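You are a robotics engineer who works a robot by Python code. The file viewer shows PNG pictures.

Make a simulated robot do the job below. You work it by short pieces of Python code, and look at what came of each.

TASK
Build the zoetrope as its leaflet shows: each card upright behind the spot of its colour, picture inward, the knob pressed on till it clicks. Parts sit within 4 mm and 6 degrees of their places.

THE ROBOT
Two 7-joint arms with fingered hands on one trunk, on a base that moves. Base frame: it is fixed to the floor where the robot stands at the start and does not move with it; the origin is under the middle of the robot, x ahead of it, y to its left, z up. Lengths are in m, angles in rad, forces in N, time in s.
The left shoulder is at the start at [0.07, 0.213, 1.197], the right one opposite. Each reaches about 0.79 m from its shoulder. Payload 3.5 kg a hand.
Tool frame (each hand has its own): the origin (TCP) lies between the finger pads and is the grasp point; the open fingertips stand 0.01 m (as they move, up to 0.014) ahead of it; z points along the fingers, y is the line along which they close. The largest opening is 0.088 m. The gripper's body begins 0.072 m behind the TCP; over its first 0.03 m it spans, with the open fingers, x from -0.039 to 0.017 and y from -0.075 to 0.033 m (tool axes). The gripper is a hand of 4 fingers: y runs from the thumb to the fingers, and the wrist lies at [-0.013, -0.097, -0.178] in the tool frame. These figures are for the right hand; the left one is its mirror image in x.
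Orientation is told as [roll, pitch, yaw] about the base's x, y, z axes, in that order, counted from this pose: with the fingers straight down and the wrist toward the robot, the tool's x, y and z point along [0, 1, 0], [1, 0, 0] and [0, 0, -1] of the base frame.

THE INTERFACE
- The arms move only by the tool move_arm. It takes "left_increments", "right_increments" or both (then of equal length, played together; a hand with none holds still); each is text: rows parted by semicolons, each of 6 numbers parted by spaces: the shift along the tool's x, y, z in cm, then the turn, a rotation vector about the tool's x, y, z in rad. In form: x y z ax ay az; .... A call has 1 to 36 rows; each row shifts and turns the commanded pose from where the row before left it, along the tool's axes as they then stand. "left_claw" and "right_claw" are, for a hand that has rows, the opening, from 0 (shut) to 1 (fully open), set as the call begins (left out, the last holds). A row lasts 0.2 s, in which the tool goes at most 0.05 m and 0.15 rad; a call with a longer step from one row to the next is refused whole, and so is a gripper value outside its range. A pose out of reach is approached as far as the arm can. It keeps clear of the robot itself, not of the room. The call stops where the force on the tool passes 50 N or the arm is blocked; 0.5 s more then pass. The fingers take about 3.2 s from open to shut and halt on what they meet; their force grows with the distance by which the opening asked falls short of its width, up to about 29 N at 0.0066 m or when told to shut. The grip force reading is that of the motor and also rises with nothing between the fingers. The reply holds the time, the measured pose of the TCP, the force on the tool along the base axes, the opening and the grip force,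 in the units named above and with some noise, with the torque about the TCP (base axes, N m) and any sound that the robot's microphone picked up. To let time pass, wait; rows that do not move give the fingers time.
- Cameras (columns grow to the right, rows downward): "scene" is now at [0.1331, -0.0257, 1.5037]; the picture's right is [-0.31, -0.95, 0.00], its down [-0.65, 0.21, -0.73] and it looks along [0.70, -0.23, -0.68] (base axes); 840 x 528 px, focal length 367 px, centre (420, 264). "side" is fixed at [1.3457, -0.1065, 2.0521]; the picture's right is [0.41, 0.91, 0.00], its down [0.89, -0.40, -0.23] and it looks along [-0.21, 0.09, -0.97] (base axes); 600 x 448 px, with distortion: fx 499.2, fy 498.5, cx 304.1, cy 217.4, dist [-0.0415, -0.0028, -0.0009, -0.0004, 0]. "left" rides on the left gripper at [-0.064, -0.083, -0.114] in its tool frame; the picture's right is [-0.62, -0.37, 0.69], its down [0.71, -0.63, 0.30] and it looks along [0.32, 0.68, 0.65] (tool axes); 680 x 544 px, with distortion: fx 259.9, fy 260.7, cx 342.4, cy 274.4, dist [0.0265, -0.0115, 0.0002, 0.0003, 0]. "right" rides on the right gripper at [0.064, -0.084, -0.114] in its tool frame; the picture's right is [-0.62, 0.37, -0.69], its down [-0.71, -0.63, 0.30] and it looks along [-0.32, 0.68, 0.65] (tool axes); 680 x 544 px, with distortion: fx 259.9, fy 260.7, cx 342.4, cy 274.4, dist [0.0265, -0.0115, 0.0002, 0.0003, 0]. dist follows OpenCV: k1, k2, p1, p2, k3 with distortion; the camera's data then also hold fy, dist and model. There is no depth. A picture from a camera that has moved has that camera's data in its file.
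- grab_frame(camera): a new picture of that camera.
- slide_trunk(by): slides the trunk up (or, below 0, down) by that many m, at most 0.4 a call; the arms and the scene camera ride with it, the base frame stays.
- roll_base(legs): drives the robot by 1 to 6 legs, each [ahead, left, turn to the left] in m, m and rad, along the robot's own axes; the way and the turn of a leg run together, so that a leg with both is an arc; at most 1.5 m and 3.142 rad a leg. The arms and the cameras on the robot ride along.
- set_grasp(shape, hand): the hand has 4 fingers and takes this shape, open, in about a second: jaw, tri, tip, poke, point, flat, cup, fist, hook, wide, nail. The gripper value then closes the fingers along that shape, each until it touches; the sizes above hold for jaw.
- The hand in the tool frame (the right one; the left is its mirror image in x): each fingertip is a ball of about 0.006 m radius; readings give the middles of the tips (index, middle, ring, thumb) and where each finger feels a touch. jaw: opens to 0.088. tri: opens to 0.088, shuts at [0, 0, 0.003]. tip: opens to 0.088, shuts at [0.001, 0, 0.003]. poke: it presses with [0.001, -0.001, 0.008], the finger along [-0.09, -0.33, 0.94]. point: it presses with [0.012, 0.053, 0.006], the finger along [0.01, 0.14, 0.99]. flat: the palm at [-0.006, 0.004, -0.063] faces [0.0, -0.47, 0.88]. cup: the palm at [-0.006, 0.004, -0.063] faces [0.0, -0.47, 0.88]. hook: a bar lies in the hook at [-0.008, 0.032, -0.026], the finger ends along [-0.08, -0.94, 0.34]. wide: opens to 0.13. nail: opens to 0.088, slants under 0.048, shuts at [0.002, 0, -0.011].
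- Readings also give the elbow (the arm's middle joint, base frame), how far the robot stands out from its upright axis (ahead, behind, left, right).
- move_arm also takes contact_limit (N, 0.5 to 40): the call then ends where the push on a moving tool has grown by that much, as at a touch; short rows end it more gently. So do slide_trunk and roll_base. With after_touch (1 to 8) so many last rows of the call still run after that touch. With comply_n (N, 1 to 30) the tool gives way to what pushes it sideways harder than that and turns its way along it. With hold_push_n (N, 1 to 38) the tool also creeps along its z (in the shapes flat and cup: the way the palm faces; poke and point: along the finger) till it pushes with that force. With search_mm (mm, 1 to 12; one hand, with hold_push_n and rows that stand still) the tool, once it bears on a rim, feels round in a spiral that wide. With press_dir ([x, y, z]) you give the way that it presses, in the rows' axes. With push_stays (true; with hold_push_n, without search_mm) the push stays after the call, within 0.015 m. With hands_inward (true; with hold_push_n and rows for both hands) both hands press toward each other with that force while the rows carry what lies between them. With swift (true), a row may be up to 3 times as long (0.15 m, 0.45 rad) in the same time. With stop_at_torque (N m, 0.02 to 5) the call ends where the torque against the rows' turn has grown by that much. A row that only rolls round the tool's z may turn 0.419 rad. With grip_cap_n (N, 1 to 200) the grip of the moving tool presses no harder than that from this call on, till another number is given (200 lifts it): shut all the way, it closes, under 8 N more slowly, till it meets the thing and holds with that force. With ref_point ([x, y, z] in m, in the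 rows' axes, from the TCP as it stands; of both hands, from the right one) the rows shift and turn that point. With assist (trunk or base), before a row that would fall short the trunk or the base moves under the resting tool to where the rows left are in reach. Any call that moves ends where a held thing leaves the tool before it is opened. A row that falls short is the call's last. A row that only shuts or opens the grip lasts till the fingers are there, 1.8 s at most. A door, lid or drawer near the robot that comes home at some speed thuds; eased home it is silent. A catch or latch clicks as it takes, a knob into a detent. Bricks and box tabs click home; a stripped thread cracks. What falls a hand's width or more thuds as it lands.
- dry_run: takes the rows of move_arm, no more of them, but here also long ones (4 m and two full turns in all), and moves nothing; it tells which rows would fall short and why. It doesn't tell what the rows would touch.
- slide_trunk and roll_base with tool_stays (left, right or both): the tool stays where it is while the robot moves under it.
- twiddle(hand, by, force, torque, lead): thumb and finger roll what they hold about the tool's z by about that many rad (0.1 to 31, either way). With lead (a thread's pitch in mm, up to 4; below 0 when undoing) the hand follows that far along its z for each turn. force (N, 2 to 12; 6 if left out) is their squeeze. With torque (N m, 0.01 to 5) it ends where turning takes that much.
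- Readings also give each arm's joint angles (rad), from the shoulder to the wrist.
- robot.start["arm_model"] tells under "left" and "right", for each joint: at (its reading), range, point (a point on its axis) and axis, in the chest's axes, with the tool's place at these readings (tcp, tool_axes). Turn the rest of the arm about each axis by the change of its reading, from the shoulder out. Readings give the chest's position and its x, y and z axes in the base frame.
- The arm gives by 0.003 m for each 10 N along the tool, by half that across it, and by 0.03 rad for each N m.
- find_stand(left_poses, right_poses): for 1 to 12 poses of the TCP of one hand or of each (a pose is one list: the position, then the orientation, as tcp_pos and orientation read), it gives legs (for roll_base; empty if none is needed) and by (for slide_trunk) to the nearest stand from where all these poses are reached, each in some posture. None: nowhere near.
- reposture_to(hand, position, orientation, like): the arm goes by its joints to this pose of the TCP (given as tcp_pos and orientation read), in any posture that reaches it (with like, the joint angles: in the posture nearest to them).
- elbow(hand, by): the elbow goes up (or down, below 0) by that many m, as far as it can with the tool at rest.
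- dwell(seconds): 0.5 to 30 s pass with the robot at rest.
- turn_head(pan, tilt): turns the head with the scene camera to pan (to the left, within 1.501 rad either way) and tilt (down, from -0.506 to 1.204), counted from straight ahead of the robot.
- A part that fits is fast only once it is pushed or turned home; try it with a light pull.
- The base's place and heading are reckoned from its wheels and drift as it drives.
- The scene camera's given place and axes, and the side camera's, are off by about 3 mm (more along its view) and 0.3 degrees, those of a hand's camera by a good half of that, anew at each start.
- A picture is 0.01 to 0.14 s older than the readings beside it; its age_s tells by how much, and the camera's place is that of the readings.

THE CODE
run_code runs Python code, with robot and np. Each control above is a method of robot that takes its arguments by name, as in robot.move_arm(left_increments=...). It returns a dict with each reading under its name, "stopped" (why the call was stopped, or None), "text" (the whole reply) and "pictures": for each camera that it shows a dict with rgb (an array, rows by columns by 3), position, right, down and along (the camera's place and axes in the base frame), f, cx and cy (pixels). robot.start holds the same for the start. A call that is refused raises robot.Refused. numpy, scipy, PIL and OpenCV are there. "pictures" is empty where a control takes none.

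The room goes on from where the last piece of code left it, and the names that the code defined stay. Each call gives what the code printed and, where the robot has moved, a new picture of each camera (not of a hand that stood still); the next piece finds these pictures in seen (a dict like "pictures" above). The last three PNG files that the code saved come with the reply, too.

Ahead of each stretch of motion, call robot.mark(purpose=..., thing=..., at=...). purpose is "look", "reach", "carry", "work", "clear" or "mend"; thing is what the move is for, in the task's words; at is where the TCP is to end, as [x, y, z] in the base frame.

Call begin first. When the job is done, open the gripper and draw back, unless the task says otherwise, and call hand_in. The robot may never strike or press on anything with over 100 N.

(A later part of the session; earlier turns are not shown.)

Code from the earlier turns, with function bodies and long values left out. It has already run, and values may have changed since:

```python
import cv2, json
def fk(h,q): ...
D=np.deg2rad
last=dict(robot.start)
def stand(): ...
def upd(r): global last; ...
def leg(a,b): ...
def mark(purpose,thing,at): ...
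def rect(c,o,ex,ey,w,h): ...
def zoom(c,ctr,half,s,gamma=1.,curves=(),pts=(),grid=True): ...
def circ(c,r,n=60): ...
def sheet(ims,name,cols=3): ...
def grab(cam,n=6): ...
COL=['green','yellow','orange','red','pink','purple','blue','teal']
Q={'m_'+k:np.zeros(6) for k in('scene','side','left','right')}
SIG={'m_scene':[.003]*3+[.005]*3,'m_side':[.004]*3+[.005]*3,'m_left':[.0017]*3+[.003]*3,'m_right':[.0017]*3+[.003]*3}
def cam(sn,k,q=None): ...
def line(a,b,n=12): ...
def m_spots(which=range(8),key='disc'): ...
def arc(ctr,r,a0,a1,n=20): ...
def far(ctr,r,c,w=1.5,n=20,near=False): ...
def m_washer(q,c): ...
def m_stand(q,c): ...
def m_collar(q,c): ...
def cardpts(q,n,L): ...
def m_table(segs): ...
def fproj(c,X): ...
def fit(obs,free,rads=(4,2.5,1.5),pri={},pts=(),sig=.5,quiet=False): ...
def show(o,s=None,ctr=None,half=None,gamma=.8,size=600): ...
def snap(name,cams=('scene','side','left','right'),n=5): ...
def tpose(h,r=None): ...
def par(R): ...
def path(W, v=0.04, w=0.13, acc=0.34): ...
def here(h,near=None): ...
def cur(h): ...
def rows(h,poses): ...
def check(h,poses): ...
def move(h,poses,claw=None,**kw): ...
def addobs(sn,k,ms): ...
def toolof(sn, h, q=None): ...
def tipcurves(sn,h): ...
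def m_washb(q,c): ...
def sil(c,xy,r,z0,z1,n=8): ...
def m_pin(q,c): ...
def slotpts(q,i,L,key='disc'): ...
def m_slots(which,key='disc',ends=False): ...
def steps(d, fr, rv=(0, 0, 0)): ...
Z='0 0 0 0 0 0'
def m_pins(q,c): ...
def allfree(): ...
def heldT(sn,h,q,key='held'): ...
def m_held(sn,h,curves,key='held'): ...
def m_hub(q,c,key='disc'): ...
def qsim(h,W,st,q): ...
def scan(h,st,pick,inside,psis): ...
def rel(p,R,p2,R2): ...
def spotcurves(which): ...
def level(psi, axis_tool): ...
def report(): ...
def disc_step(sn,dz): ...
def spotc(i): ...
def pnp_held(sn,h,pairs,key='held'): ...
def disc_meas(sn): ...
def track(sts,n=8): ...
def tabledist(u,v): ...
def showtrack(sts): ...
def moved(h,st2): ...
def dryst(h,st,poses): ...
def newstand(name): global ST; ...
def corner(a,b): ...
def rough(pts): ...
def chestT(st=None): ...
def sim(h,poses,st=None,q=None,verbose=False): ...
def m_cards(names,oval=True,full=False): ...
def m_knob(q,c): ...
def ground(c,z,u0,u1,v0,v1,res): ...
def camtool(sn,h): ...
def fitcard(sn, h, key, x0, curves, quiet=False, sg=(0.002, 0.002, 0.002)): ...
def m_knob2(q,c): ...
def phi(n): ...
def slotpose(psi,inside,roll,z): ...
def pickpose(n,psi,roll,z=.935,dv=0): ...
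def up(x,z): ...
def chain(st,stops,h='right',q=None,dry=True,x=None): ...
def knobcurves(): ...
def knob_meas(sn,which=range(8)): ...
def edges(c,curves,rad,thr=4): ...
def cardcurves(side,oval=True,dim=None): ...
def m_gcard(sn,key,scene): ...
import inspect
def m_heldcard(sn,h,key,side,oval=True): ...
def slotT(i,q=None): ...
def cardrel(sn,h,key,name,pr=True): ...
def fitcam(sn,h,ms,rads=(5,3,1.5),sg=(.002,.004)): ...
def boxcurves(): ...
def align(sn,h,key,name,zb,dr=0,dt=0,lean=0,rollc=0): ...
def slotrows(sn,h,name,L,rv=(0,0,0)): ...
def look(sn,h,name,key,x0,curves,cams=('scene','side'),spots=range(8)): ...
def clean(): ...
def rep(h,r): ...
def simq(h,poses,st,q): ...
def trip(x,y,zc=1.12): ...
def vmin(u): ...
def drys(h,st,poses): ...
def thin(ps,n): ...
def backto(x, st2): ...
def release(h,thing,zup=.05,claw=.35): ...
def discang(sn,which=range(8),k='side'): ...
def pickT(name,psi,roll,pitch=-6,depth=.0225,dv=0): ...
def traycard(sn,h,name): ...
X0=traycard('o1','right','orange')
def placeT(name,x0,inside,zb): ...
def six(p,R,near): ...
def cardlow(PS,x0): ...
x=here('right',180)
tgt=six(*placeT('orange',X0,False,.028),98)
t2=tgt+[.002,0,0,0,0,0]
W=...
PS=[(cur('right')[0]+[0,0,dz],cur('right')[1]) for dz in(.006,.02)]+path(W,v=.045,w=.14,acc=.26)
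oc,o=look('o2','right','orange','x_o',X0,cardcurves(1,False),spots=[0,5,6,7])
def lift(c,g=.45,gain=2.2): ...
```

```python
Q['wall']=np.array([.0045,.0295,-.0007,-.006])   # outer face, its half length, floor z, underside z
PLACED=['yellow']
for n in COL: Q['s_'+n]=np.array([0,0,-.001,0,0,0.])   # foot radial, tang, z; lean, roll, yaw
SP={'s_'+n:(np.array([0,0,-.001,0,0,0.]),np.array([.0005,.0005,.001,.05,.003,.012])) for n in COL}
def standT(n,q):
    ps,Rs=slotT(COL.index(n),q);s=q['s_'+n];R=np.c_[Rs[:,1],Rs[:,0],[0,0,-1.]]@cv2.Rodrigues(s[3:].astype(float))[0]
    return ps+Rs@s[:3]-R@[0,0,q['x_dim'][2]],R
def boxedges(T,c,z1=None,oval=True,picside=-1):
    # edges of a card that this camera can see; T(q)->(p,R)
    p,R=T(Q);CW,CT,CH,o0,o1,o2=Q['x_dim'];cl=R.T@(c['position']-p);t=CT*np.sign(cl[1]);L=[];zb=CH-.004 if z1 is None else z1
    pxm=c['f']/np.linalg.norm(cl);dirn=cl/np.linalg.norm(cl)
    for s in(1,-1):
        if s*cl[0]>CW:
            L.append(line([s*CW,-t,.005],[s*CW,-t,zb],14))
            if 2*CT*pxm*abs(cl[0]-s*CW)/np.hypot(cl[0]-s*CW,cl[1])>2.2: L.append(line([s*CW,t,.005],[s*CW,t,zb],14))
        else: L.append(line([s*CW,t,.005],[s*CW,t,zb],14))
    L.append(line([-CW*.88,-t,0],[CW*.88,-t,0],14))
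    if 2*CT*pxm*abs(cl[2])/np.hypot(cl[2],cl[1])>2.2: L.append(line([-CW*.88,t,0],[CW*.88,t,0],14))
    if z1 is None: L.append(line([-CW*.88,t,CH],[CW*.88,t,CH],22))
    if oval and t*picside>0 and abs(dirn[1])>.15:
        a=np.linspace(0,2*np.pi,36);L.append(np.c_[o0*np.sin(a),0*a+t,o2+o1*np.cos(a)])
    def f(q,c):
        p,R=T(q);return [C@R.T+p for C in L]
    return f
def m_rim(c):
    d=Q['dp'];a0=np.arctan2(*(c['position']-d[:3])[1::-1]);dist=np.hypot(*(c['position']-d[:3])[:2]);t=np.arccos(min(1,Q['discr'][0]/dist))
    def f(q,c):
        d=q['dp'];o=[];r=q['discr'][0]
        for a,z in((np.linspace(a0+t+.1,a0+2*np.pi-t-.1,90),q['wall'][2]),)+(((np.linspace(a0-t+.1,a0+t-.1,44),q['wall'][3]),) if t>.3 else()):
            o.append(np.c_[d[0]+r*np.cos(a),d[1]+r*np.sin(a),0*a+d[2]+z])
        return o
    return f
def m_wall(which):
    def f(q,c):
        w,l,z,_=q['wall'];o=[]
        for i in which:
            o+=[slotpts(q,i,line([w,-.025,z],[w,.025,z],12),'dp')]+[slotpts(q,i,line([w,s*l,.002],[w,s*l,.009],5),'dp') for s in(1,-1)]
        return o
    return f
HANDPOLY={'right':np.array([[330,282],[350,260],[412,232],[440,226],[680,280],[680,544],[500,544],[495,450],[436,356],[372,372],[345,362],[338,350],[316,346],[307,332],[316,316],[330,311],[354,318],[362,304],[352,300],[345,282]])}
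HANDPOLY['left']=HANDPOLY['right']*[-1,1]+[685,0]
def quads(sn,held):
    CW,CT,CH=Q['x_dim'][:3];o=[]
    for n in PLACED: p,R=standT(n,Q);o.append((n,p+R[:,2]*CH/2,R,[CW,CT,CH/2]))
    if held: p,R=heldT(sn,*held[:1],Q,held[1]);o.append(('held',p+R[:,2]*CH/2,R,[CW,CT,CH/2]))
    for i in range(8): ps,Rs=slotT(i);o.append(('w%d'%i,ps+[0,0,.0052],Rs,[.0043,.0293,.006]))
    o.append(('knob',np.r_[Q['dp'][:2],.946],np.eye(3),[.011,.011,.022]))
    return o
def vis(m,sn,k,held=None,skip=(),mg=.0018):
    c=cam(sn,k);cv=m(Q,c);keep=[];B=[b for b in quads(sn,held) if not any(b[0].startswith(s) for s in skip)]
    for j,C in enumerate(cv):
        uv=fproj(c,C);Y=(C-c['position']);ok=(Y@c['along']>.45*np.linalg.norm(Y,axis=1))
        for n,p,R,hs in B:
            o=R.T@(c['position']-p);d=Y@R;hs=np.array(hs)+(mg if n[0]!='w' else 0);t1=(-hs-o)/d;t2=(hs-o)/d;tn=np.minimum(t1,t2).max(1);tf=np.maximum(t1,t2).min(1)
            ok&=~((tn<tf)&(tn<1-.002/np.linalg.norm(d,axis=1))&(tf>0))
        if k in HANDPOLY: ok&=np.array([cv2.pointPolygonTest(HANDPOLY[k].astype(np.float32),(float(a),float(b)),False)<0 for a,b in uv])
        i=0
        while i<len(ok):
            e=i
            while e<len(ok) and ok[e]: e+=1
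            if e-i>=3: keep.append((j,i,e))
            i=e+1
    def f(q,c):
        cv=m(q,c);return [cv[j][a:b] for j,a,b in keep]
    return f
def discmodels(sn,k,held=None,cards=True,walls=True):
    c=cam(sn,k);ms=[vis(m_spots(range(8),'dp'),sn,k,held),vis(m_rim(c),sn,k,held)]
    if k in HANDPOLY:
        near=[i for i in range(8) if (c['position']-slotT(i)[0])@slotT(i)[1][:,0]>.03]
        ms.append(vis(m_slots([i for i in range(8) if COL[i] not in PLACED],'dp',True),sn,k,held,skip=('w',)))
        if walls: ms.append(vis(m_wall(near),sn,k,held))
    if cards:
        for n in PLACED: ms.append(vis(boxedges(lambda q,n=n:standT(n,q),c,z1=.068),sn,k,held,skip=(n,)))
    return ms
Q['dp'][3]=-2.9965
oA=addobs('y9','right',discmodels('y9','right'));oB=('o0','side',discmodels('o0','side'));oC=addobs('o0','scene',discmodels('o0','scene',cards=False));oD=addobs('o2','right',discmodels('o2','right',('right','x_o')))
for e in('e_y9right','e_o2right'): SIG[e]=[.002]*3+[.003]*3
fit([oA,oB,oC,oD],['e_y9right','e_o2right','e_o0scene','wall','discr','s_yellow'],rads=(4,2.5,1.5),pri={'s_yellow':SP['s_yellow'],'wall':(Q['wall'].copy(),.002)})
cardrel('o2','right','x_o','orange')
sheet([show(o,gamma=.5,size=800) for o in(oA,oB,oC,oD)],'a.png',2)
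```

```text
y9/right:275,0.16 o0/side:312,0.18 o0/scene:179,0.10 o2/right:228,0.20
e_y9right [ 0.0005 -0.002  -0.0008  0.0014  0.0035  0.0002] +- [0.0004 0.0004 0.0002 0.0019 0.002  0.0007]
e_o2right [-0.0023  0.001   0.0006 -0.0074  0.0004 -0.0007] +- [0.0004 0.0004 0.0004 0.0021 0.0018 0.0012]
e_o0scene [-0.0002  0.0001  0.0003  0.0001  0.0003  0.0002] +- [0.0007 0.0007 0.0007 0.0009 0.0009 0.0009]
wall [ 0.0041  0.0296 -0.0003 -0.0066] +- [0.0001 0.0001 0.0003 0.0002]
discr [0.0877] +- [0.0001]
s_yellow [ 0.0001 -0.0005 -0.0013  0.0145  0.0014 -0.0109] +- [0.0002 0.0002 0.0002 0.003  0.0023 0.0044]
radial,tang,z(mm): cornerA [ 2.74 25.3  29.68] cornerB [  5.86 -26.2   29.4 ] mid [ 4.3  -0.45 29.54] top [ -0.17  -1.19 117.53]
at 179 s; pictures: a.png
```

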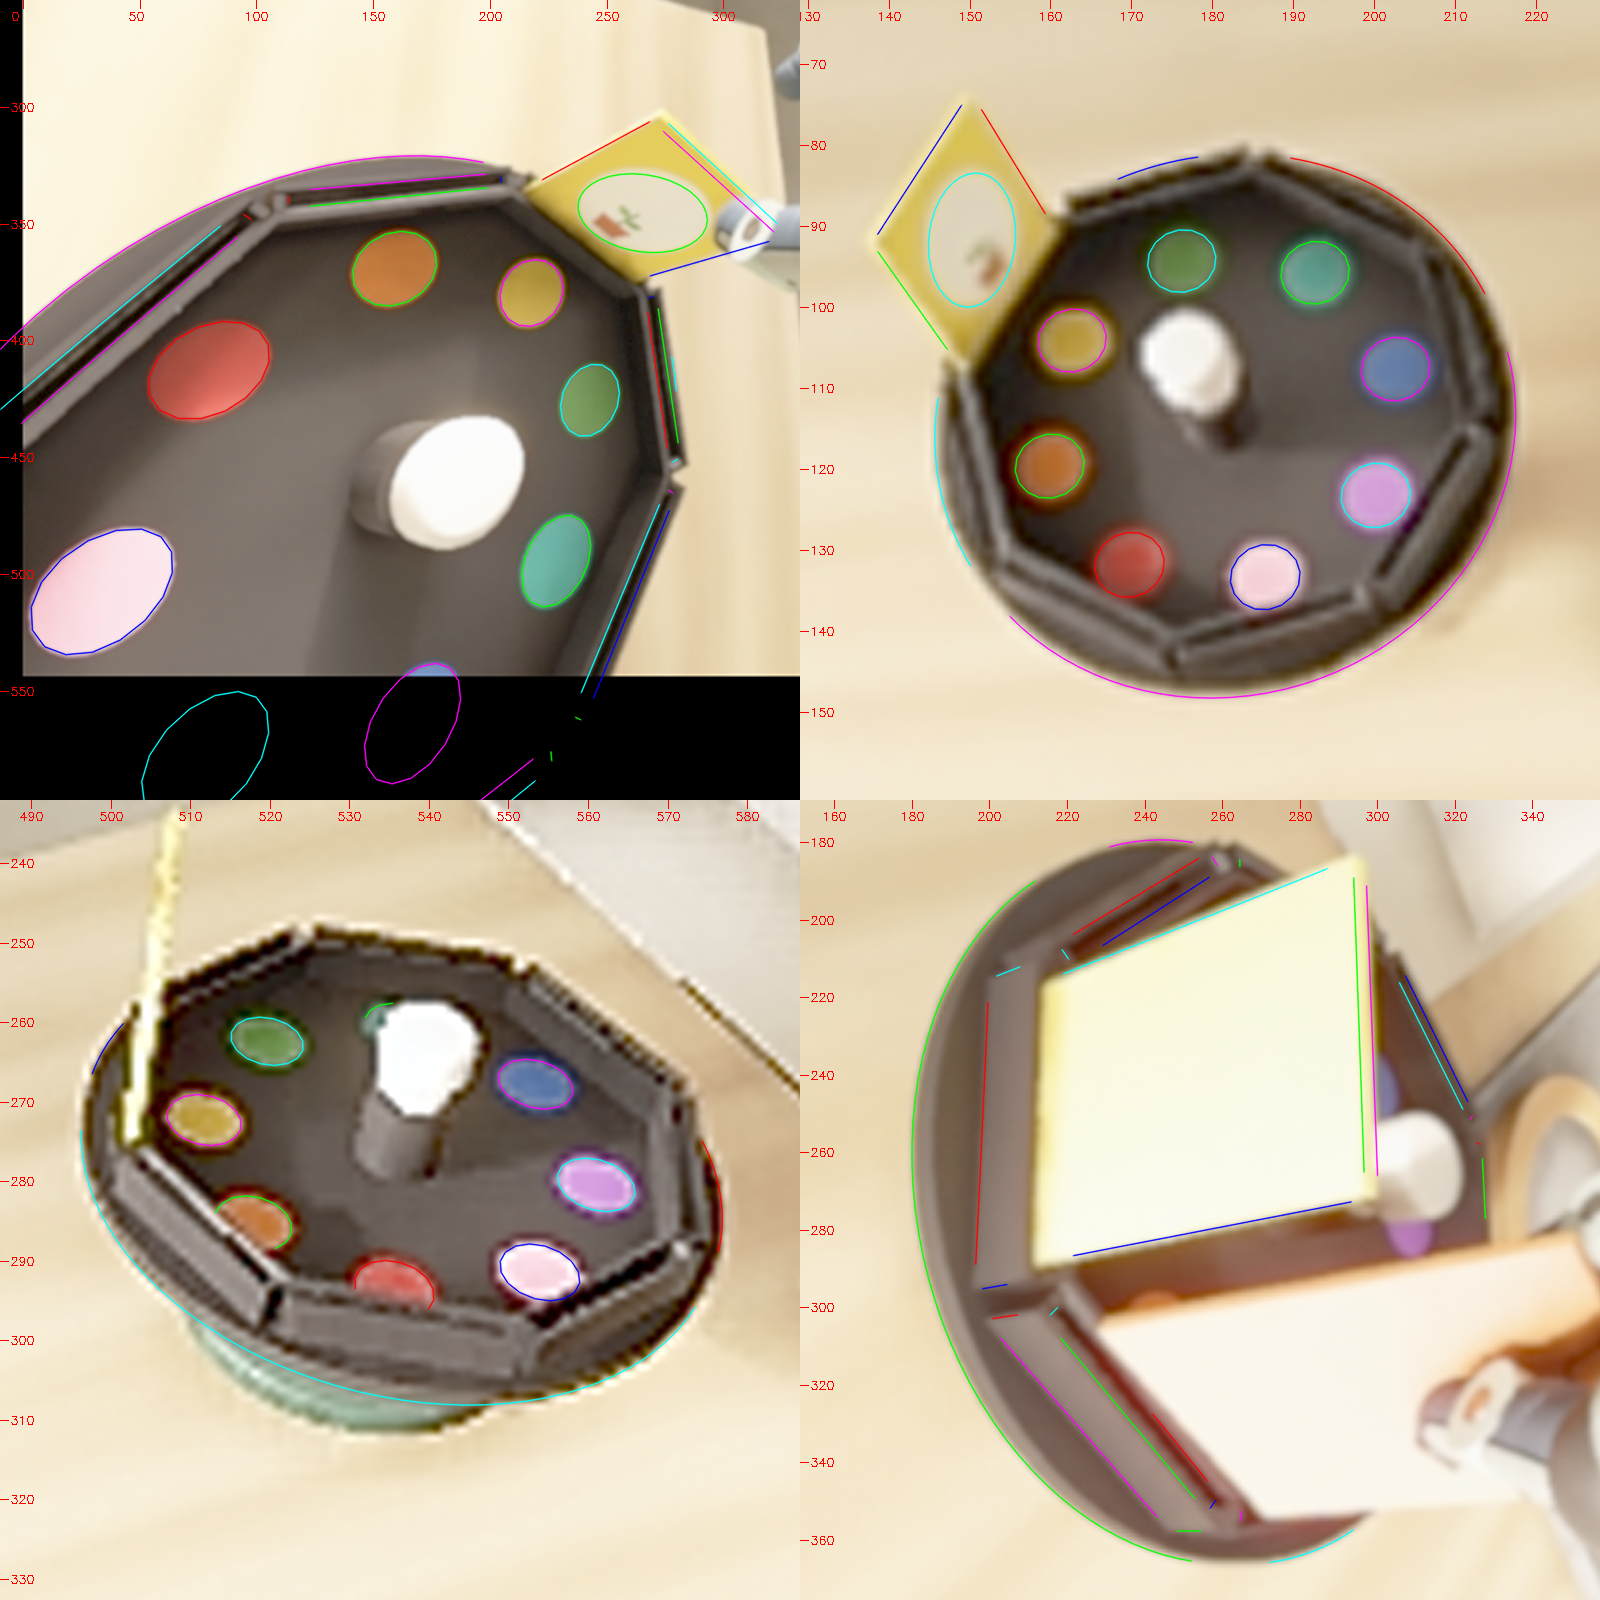

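```python
src=inspect.getsource(fit).replace("quiet=False):","quiet=False,extra=None):").replace("            return np.concatenate(o)\n","            if extra: o.append(extra(q))\n            return np.concatenate(o)\n")
FITSRC=src;exec(src)
def heldmodel(sn,h,key,oval,inslot=False):
    side=1 if h=='right' else -1
    def f(q,c):
        b=q['x_b'][0];dim=q['x_dim']+[b,b,2*b,0,0,b];p,R=heldT(sn,h,q,key);cv=cardcurves(side,oval,dim)
        cv[1]=cv[1]+[-side*b,b,0];cv[3]=cv[3]+[0,b,b]
        if oval: cv[6]=cv[6]+[0,b,0]
        if inslot: cv=[cv[0][:-2],cv[1][:-2],cv[2],cv[3],cv[5][:-4]]+cv[6:]
        return [(C-[0,0,b])@R.T+p for C in cv]
    return f
def pinchres(sn,h,key,x0,sg=(.001,.0007,.001)):
    Pn=np.array([0,-.0015,.002]);a0=cv2.Rodrigues(np.array(x0[3:],float))[0].T@(Pn-x0[:3]);a0[1]=0
    return lambda q:(cv2.Rodrigues(q[key][3:])[0].T@(Pn-q[key][:3])-a0)/sg
def refit(sn,h,name,key,x0,oval,inslot=False,others=()):
    Q['x_b']=np.zeros(1);o=(sn,h,[heldmodel(sn,h,key,oval,inslot)])
    oo=[(sn,k,[vis(boxedges(lambda q:heldT(sn,h,q,key),cam(sn,k),oval=False),sn,k)]) for k in others]
    fit([o]+oo,[key,'x_b'],rads=(1.5,1.2),pri={'x_b':(0,.0003)},extra=pinchres(sn,h,key,x0),quiet=True)
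    print(key,Q[key],'bloom',Q['x_b'],'pinch',pinchres(sn,h,key,x0)(Q));cardrel(sn,h,key,name);return o
o=refit('o2','right','orange','x_o',X0,False)
def boxobs(sn,k,h,key,name): return (sn,k,[m_held(sn,h,boxcurves(),key),m_slots([COL.index(name)],'dp',True)])
sheet([show(o,size=800),show(boxobs('o2','side','right','x_o','orange'),size=800)],'a.png',2)
```

```text
x_o [-0.0082  0.0025 -0.0252  0.1421  0.2848 -0.0461] bloom [-0.0001] pinch [-0.4529  0.2444  0.735 ]
radial,tang,z(mm): cornerA [ 3.01 25.33 29.63] cornerB [  5.91 -26.19  29.33] mid [ 4.46 -0.43 29.48] top [ -0.21  -1.19 117.45]
at 179 s; pictures: a.png
```

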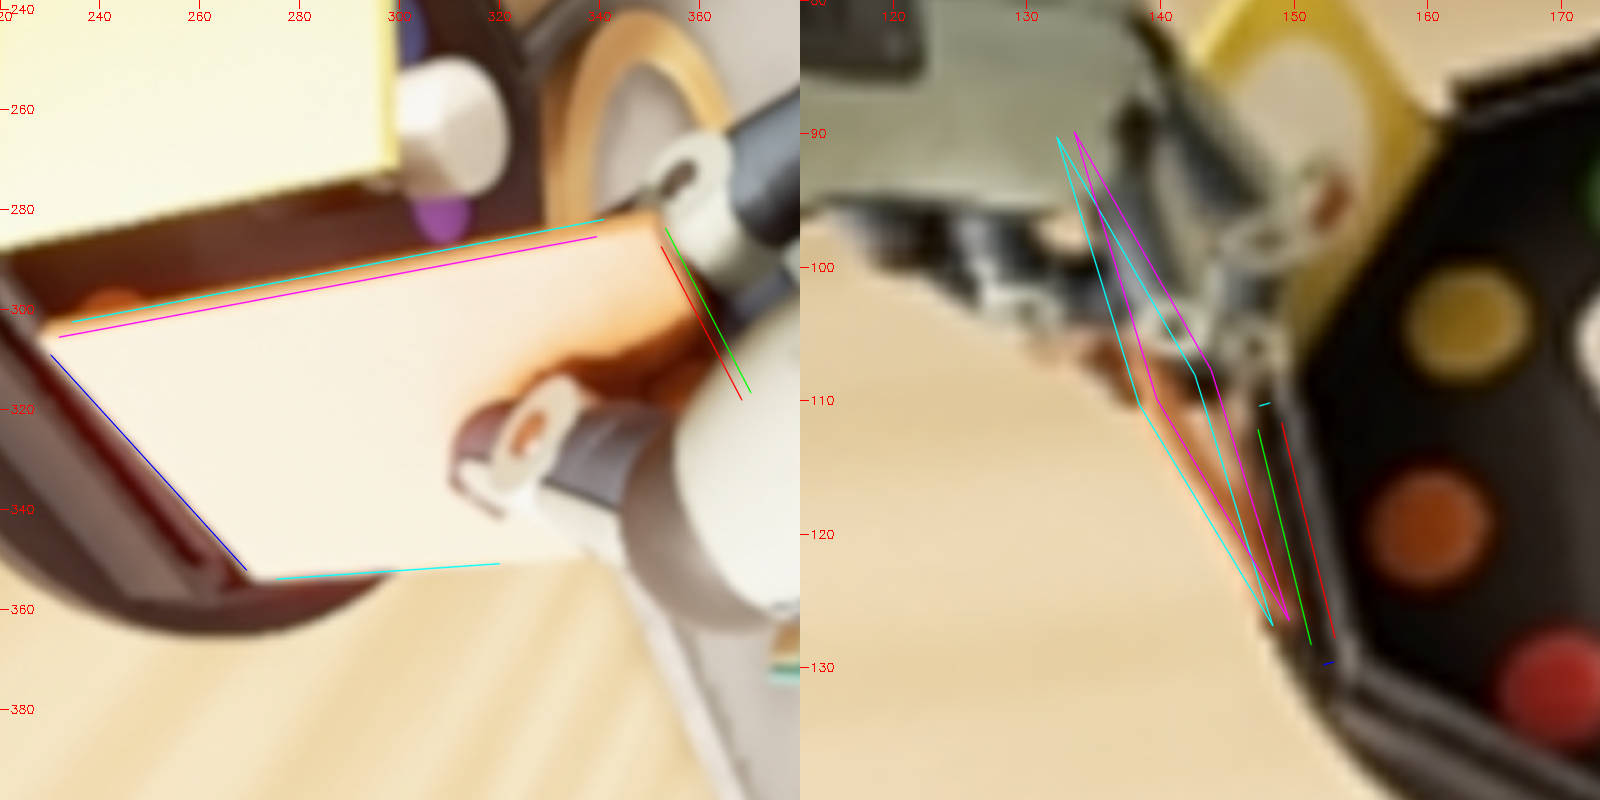

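```python
def look(sn,h,name,key,x0,oval,inslot=False,pic=True,other='side'):
    snap(sn,('scene','side',h));side=1 if h=='right' else -1;cv=cardcurves(side,oval)
    if inslot: cv=[cv[0][:-2],cv[1][:-2],cv[2],cv[3],cv[5][:-4]]+cv[6:]
    # disc angle from the side camera
    fitcard(sn,h,key,x0,cv,quiet=True)
    d0=Q['dp'].copy();os_=(sn,'side',[vis(m_spots(range(8),'dp'),sn,'side',(h,key))])
    if SIDEOK:
        fit([os_],['dp'],rads=(2,1.5),pri={'dp':(d0,np.array([.0003,.0003,.00005,.05]))},quiet=True);print('disc',Q['dp'],d0[3]);Q['dp'][:3]=d0[:3]
    for rads in((5,3),(2,1.5)):
        oc=addobs(sn,h,discmodels(sn,h,(h,key)));SIG['e_'+sn+h]=[.002]*3+[.003,.003,.004 if SIDEOK else .02]
        fit([oc],['e_'+sn+h]+['s_'+n for n in PLACED],rads=rads,pri={'s_'+n:(Q['s_'+n].copy(),np.array([.0002,.0002,.0001,.01,.001,.003])) for n in PLACED},quiet=True)
    print('cam',Q['e_'+sn+h])
    o=refit(sn,h,name,key,x0,oval,inslot)
    if pic:
        c=cam(sn,h);ctr=fproj(c,slotT(COL.index(name))[0][None]+[0,0,.012])[0]
        sheet([show((sn,h,oc[2]+o[2]),gamma=.5,size=750),show((sn,h,o[2]+[m_slots([COL.index(name)],'dp',True)]),gamma=.5,size=750),zoom(c,ctr,45,750/90,.5),show(boxobs(sn,other,h,key,name),size=750,gamma=.6)],'a.png',2)
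    return oc,o
SIDEOK=True
d,rv,p2,R2=align('o2','right','x_o','orange',.015)
rw=steps(d,[1,2,2,1],rv)+'; '+Z;print(robot.dry_run(right_increments=rw)['text'].split('\n')[0])
r=move('right',rw)
oc,o=look('o3','right','orange','x_o',X0,False)
```

```text
d [ 3.08 -0.13 14.07] rv [-0.035  0.     0.069] to [0.2316 0.1407 0.9992] [ 94.4138 -16.0608  -8.7468]
every row is in reach
t 180.4 stop None at [  0.2356   0.1391   0.9983  94.2796 -16.2413  -9.2532] F [-0.219   0.0452  0.    ] mean None gap 0.0001 grip 29.3 
  q [1.88, -0.291, -0.684, 1.086, 0.188, -0.976, 1.131] touch [[0.0071, -0.001, 0.0032], [-0.0082, 0.0006, 0.0017], None, [0.0009, -0.0031, 0.0016]] heard None
disc [ 0.2217  0.2137  0.9227 -2.9953] -2.9965
cam [-0.0032  0.0007 -0.0002 -0.0037 -0.0035  0.0004]
x_o [-0.0083  0.0028 -0.0251  0.1487  0.292  -0.0545] bloom [-0.0001] pinch [-0.4446  0.1903  0.68  ]
radial,tang,z(mm): cornerA [ 1.02 25.47 13.73] cornerB [  1.53 -26.13  13.8 ] mid [ 1.28 -0.33 13.77] top [  0.93  -0.21 101.87]
at 180 s; pictures: scene, right, side, a.png
```

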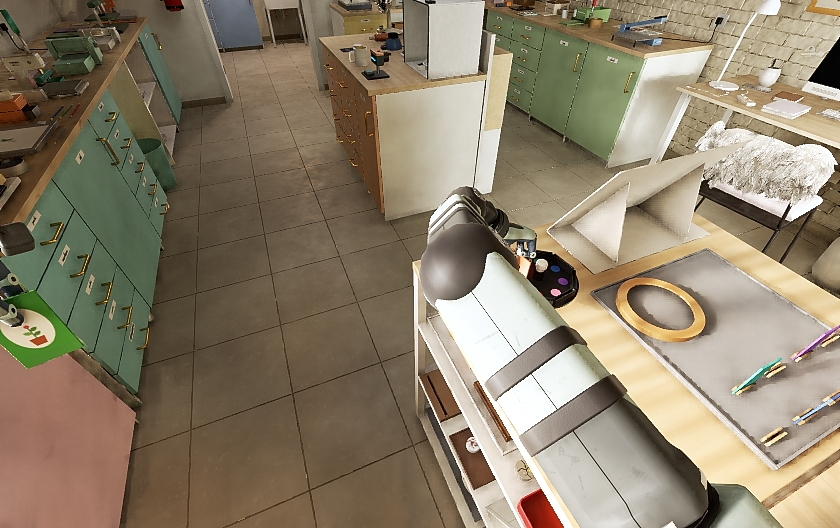

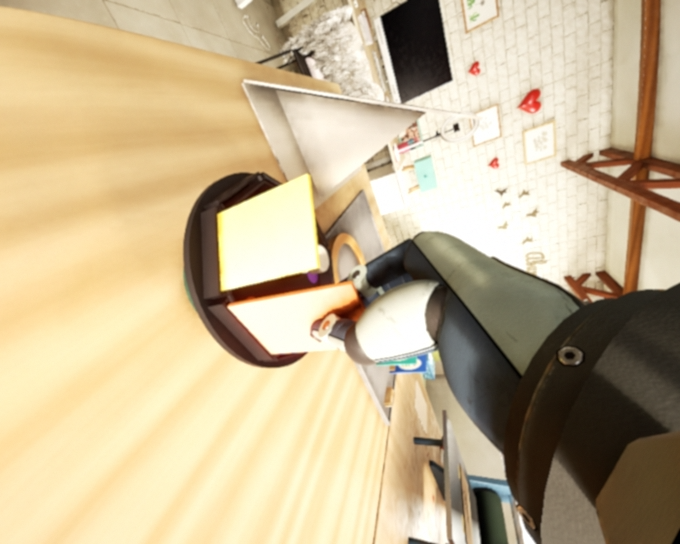

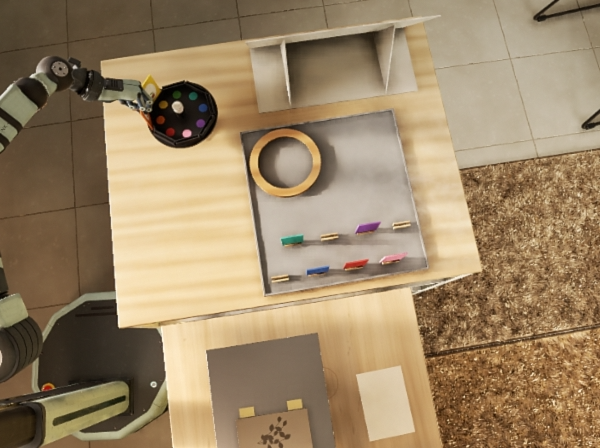

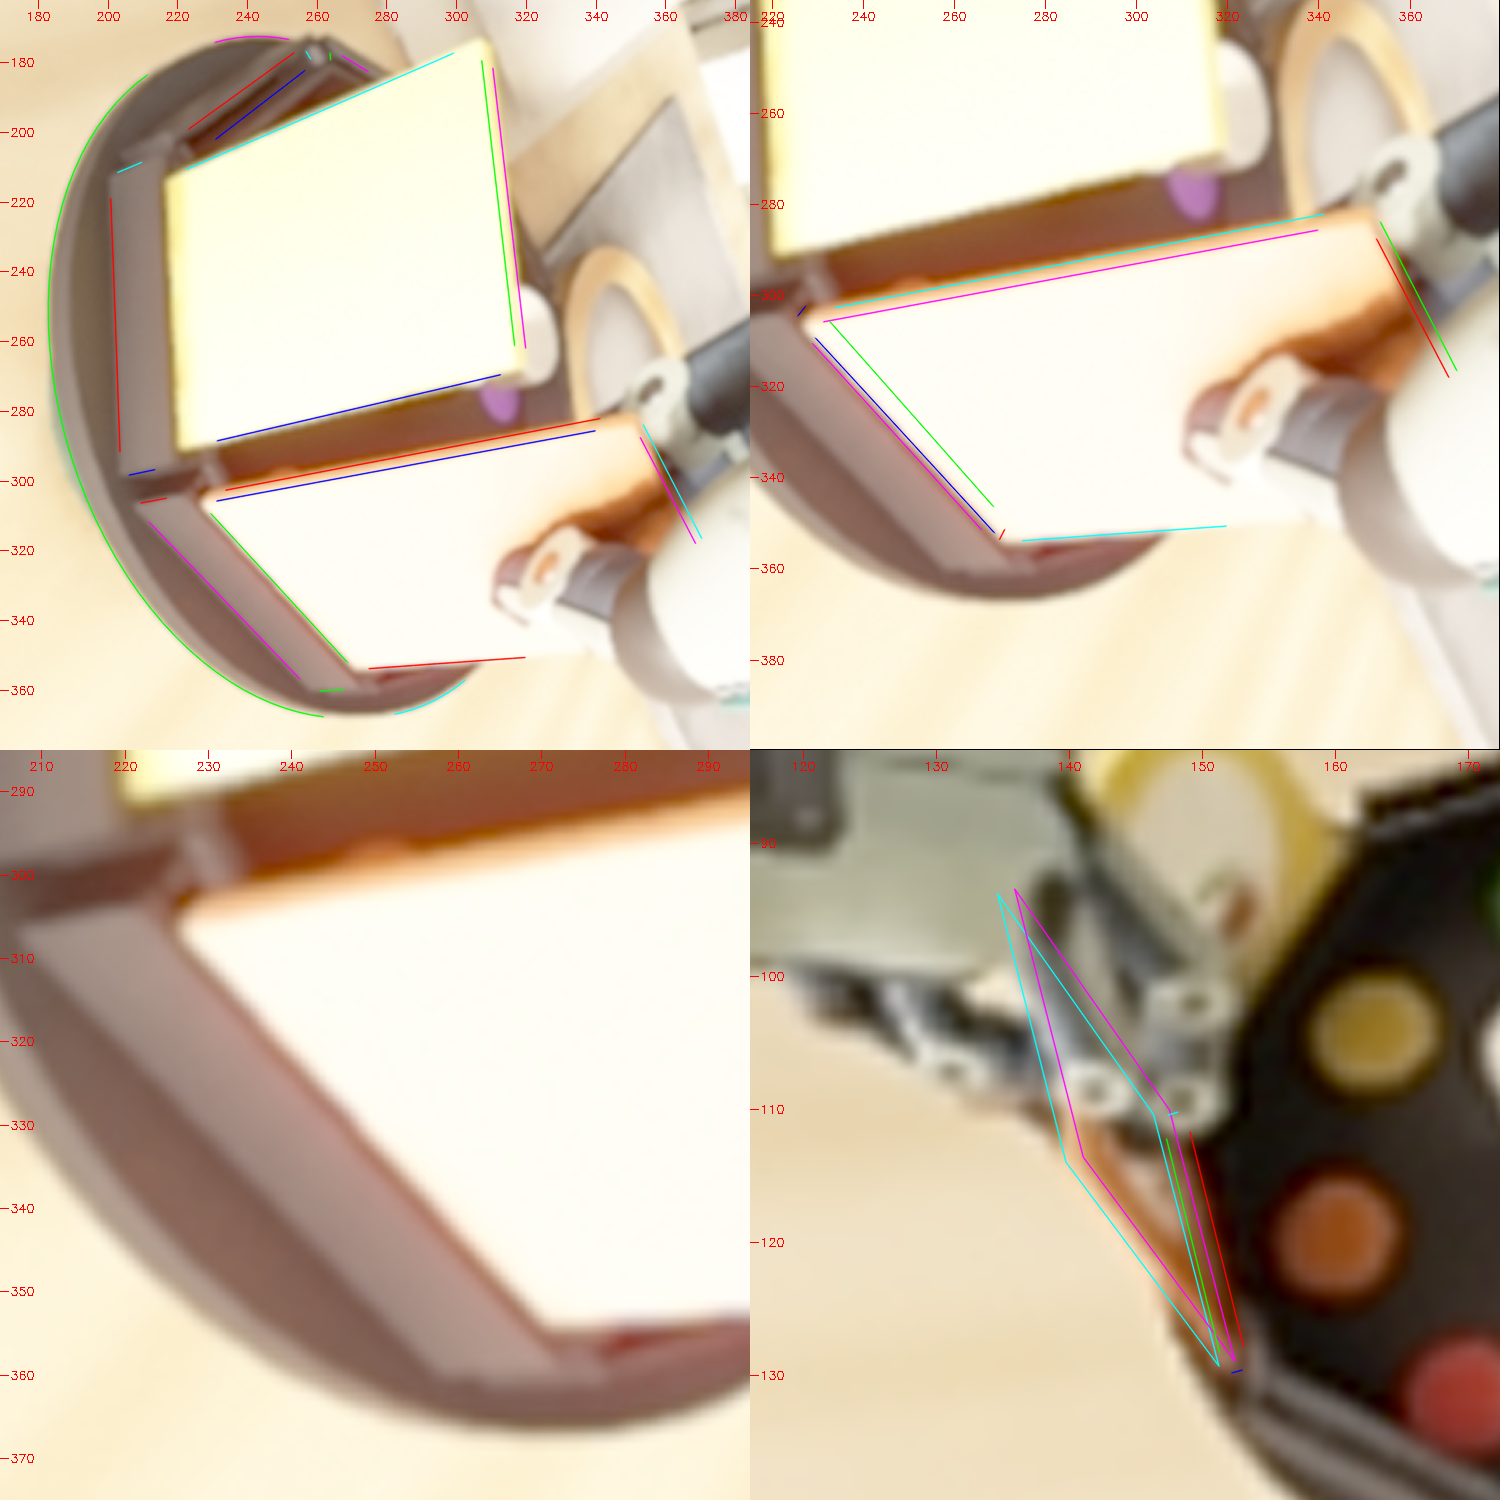

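```python
def insert(sn,h,name,key,gain=1.,dr=None,dt=None,over=2.,limit=3):
    C=cardrel(sn,h,key,name,False)*1e3;m=C[2];dr=-m[0]*gain if dr is None else dr;dt=-m[1]*gain if dt is None else dt
    zs=[z for z in(13.5,12,10.5,9,7,4.5,2,0,-1.3,-1.3-over/2,-1.3-over) if z<m[2]-.2]
    L=[[dr,dt,0]] if m[2]<14.5 else []
    z=m[2]
    for zz in zs:
        L.append([0,0,zz-z] if L else [dr,dt,zz-z]);z=zz
    return move(h,slotrows(sn,h,name,L+[[0,0,0]]*2),contact_limit=limit)
r=insert('o3','right','orange','x_o',.95)
oc,o=look('o4','right','orange','x_o',X0,False,inslot=True)
```

```text
t 183.4 stop None at [  0.2343   0.1399   0.9832  94.2463 -16.236   -9.3724] F [ 0.0576 -0.6055  2.5   ] mean [ 0.5642 -0.0982  2.61  ] gap 0.0001 grip 28.7 
  q [1.843, -0.281, -0.679, 1.063, 0.199, -0.965, 1.141] touch [[0.0072, -0.001, 0.0032], [-0.007, 0.0008, 0.0024], None, [-0.0005, -0.0036, 0.002]] heard None
disc [ 0.2215  0.2137  0.9227 -2.9833] -2.995250400394808
cam [-0.0034  0.0016 -0.0032  0.0029 -0.0025 -0.0045]
x_o [-0.0087  0.0033 -0.0245  0.1593  0.2959 -0.0439] bloom [-0.0002] pinch [-0.0402 -0.265   0.3102]
radial,tang,z(mm): cornerA [-0.87 26.21 -3.57] cornerB [ -1.96 -25.37  -3.27] mid [-1.41  0.42 -3.42] top [-1.92  0.95 84.68]
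at 183 s; pictures: scene, right, side, a.png
```

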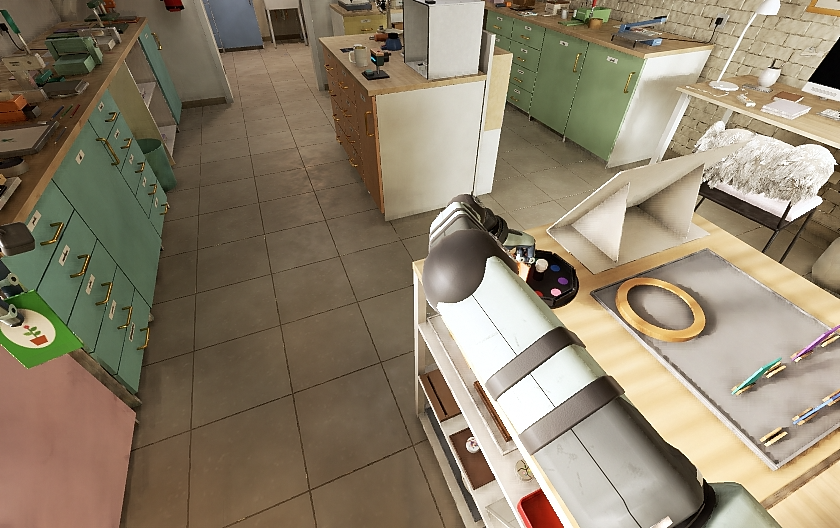

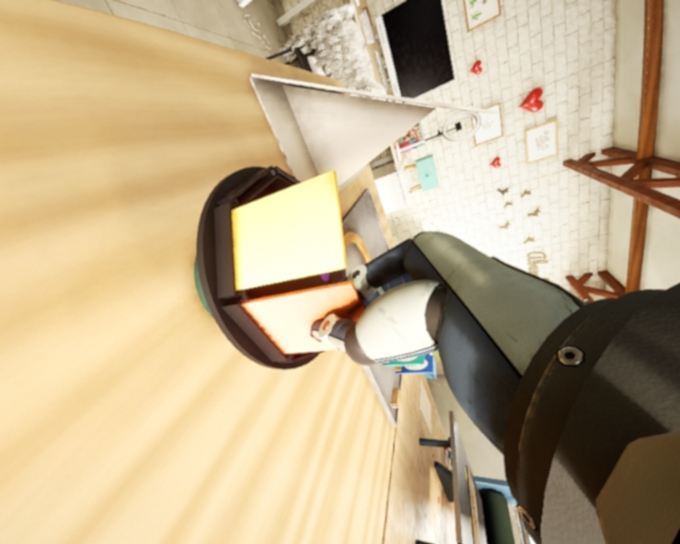

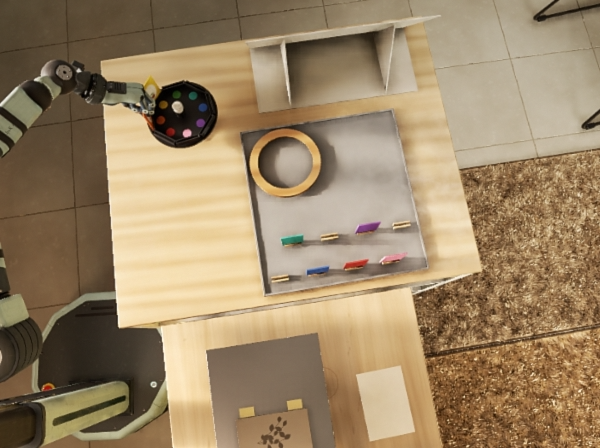

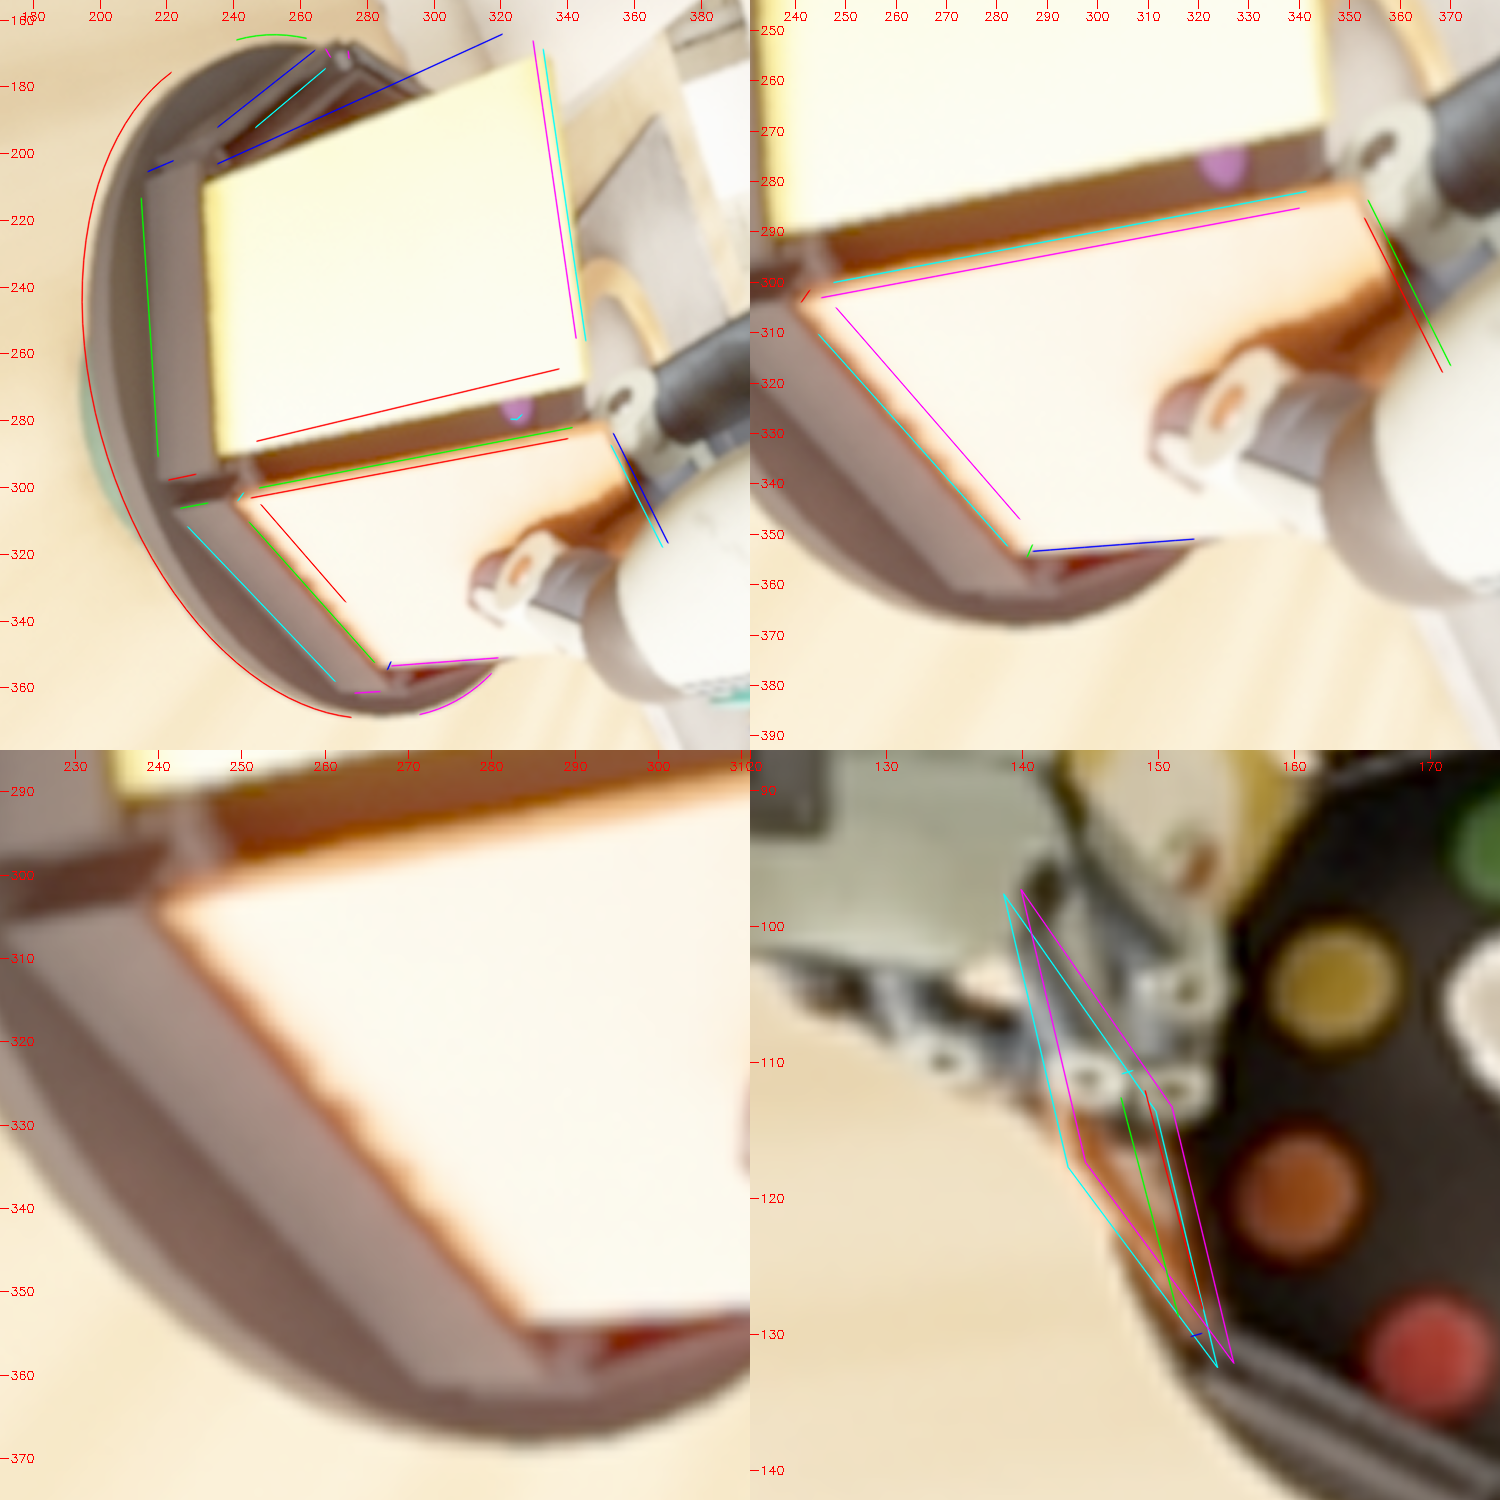

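```python
PLACED=['yellow','orange'];Q['s_yellow']=np.array([.0001,-.0005,-.0013,.0145,.0014,-.0109])
def wdist(h,st,p,R):
    cp,cR=chestT(st);q=np.array(last[h+'_joint angles']);P,Rr,pts,_=fk(h,q);w=Rr.T@(pts[5]-P)
    return np.linalg.norm(p+R@w-(cp+cR@pts[1])),p+R@w,cp+cR@pts[1]
P,Rr,pts,_=fk('right',np.array(last['right_joint angles']));print('wrist in tool',Rr.T@(pts[5]-P),Rr.T@(pts[4]-P))
print('now',wdist('right',stand(),*cur('right')),'orange pick',wdist('right',stand(),*pickT('orange',180,-17)))
def vmin(u): return min(-np.sqrt(max(0,.297**2-max(0,u-.709)**2)),-.197)
for u in(.85,.88,.91,.94):
  for hd in(170,180):
    st=(u,vmin(u),hd,1.18);s=''
    for n,rolls in(('red',(-8,-16)),('pink',(-26,-34)),('purple',(-20,-28))):
      for roll in rolls:
        p,R=pickT(n,180,roll,-3);x0=np.array([0,0,-.02,.13,D(-roll),0]);s+=f' | {n}{roll} {wdist("right",st,p,R)[0]:.3f} {wdist("right",st,*placeT(n,x0,False,0))[0]:.3f}'
    print(np.round(st,3),s)
```

```text
wrist in tool [-0.0126 -0.0968 -0.1779] [-0.0667 -0.1414 -0.1959]
now (np.float64(0.5450615536954773), array([0.211 , 0.0133, 1.1401]), array([ 0.7455, -0.0734,  1.2028])) orange pick (np.float64(0.5783532302404968), array([0.684 , 0.4913, 1.0942]), array([ 0.7455, -0.0734,  1.2028]))
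[  0.85   -0.261 170.      1.18 ]  | red-8 0.612 0.470 | red-16 0.589 0.477 | pink-26 0.649 0.465 | pink-34 0.629 0.454 | purple-20 0.633 0.597 | purple-28 0.612 0.578
[  0.85   -0.261 180.      1.18 ]  | red-8 0.618 0.436 | red-16 0.594 0.443 | pink-26 0.655 0.437 | pink-34 0.635 0.425 | purple-20 0.634 0.574 | purple-28 0.612 0.555
[  0.88   -0.243 170.      1.18 ]  | red-8 0.598 0.494 | red-16 0.575 0.503 | pink-26 0.635 0.482 | pink-34 0.615 0.473 | purple-20 0.623 0.609 | purple-28 0.603 0.589
[  0.88   -0.243 180.      1.18 ]  | red-8 0.601 0.459 | red-16 0.578 0.467 | pink-26 0.639 0.453 | pink-34 0.618 0.442 | purple-20 0.622 0.584 | purple-28 0.601 0.565
[  0.91   -0.219 170.      1.18 ]  | red-8 0.580 0.518 | red-16 0.557 0.528 | pink-26 0.617 0.500 | pink-34 0.597 0.491 | purple-20 0.610 0.619 | purple-28 0.590 0.600
[  0.91   -0.219 180.      1.18 ]  | red-8 0.581 0.483 | red-16 0.558 0.492 | pink-26 0.618 0.468 | pink-34 0.598 0.459 | purple-20 0.606 0.593 | purple-28 0.585 0.573
[  0.94   -0.197 170.      1.18 ]  | red-8 0.567 0.545 | red-16 0.544 0.555 | pink-26 0.603 0.520 | pink-34 0.584 0.513 | purple-20 0.601 0.633 | purple-28 0.581 0.614
[  0.94   -0.197 180.      1.18 ]  | red-8 0.566 0.508 | red-16 0.543 0.518 | pink-26 0.602 0.488 | pink-34 0.583 0.479 | purple-20 0.595 0.605 | purple-28 0.575 0.586
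at 183 s; pictures: none, as the robot has not moved
```

```python
def cambox(sn,h,a=.021,b=.021,z0=-.023,z1=0):
    c=cam(sn,h);R=np.array([c['right'],c['down'],c['along']]);return [np.array([[-a,-b,z],[a,-b,z],[a,b,z],[-a,b,z],[-a,-b,z]])@R+c['position'] for z in(z0,z1)]
ims=[]
for sn,k in(('y5','scene'),('y4','side'),('y9','scene')):
    c=cam(sn,k);ims.append(zoom(c,fproj(c,cam(sn,'right')['position'][None])[0],30,8,.7,curves=cambox(sn,'right')))
sheet(ims,'a.png')
def Wcarry(x,t,via,zc=1.10):
    a=up(x,x[2]+.02);b=x+np.array(via[0]);c=x+np.array(via[1]);m=(c+t)/2;m[2]=zc
    return [a,b,c,m,up(t,zc+.005),up(t,1.04),t]
VIA={'red':([-.002,0,.05,0,-3,0],[-.03,-.015,.12,-4,-7,2]),'pink':([0,-.012,.05,0,-2,0],[0,-.07,.125,0,-2,0]),'purple':([0,-.012,.05,0,-2,0],[-.02,-.07,.125,0,-2,0])}
def Wreach(x,pk,n):
    v=VIA[n];return [x,up(x,1.10),pk+np.array(v[1])*[1,1,1,1,1,0],pk+np.array(v[0]),pk]
def whole(st,rolls,pitch=-3,dry=False,names=('red','pink','purple'),x=None):
    x=moved('right',st) if x is None else x;q=np.array(last['right_joint angles']);s='';allp=[]
    for n,roll in zip(names,rolls):
        p,R=pickT(n,180,roll,pitch,depth=.02,dv=-.004);pk=six(p,R,180);x0=np.array([-.012,0.002,-.018,.14,D(-roll),0]);t=six(*placeT(n,x0,False,0),180)
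        a=path(Wreach(x,pk,n),.045,.14);b=path(Wcarry(pk,t,VIA[n]),.045,.14)
        q1,e1,qa=simq('right',a,st,q);q,e2,qb=simq('right',b,st,q1.copy());x=t;allp+=thin(a,18//len(names))+thin(b,18//len(names))
        s+=f' | {n} e {e1:.3f} {e2:.3f} J4 {q1[3]:.2f} {q[3]:.2f} min {min(qa[:,3].min(),qb[:,3].min()):.2f} J1 {max(qa[:,0].max(),qb[:,0].max()):.2f}'
    print(np.round(st,3),rolls,s)
    if dry: print('    ',drys('right',st,allp))
for u in(.92,.94):
  for hd in(172,178,184):
    for z in(1.202,1.13):
      whole((u,vmin(u),hd,z),(-12,-36,-30))
```

```text
[  0.92   -0.209 172.      1.202] (-12, -36, -30)  | red e 0.000 0.000 J4 0.52 1.13 min 0.51 J1 2.32 | pink e 0.000 0.087 J4 0.34 0.11 min 0.11 J1 2.31 | purple e 0.075 0.034 J4 0.14 0.28 min 0.08 J1 1.89
[  0.92   -0.209 172.      1.13 ] (-12, -36, -30)  | red e 0.000 0.000 J4 0.63 1.14 min 0.63 J1 2.53 | pink e 0.000 0.071 J4 0.39 0.08 min 0.08 J1 2.46 | purple e 0.063 0.024 J4 0.12 0.32 min 0.07 J1 2.08
[  0.92   -0.209 178.      1.202] (-12, -36, -30)  | red e 0.000 0.000 J4 0.59 1.28 min 0.55 J1 2.47 | pink e 0.000 0.093 J4 0.43 0.08 min 0.08 J1 2.28 | purple e 0.084 0.000 J4 0.12 0.13 min 0.07 J1 1.97
[  0.92   -0.209 178.      1.13 ] (-12, -36, -30)  | red e 0.000 0.000 J4 0.64 1.29 min 0.64 J1 2.75 | pink e 0.000 0.078 J4 0.42 0.11 min 0.11 J1 2.56 | purple e 0.076 0.027 J4 0.12 0.41 min 0.08 J1 2.19
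[  0.92   -0.209 184.      1.202] (-12, -36, -30)  | red e 0.003 0.082 J4 0.19 0.08 min 0.08 J1 2.92 | pink e 0.095 0.000 J4 0.29 1.59 min 0.08 J1 2.84 | purple e 0.000 0.000 J4 0.12 0.34 min 0.12 J1 2.08
[  0.92   -0.209 184.      1.13 ] (-12, -36, -30)  | red e 0.008 0.007 J4 0.41 1.39 min 0.41 J1 2.92 | pink e 0.005 0.088 J4 0.11 0.09 min 0.08 J1 2.93 | purple e 0.086 0.000 J4 0.12 0.45 min 0.09 J1 2.36
[  0.94   -0.197 172.      1.202] (-12, -36, -30)  | red e 0.000 0.000 J4 0.56 0.98 min 0.56 J1 2.30 | pink e 0.000 0.083 J4 0.31 0.08 min 0.08 J1 2.22 | purple e 0.069 0.035 J4 0.14 0.20 min 0.08 J1 1.87
[  0.94   -0.197 172.      1.13 ] (-12, -36, -30)  | red e 0.000 0.000 J4 0.71 0.99 min 0.71 J1 2.49 | pink e 0.000 0.000 J4 0.39 1.33 min 0.39 J1 2.38 | purple e 0.000 0.004 J4 0.43 0.31 min 0.20 J1 2.26
[  0.94   -0.197 178.      1.202] (-12, -36, -30)  | red e 0.000 0.000 J4 0.64 1.15 min 0.64 J1 2.41 | pink e 0.000 0.090 J4 0.40 0.07 min 0.07 J1 2.21 | purple e 0.078 0.039 J4 0.24 0.32 min 0.07 J1 1.94
[  0.94   -0.197 178.      1.13 ] (-12, -36, -30)  | red e 0.000 0.000 J4 0.74 1.17 min 0.74 J1 2.68 | pink e 0.000 0.000 J4 0.48 1.45 min 0.48 J1 2.52 | purple e 0.000 0.000 J4 0.51 0.37 min 0.31 J1 2.32
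[  0.94   -0.197 184.      1.202] (-12, -36, -30)  | red e 0.000 0.000 J4 0.55 1.30 min 0.55 J1 2.68 | pink e 0.000 0.000 J4 0.47 1.51 min 0.38 J1 2.36 | purple e 0.000 0.040 J4 0.13 0.36 min 0.08 J1 2.06
[  0.94   -0.197 184.      1.13 ] (-12, -36, -30)  | red e 0.000 0.000 J4 0.61 1.30 min 0.61 J1 2.93 | pink e 0.000 0.080 J4 0.32 0.08 min 0.08 J1 2.87 | purple e 0.077 0.030 J4 0.12 0.43 min 0.08 J1 2.32
at 183 s; pictures: a.png
```

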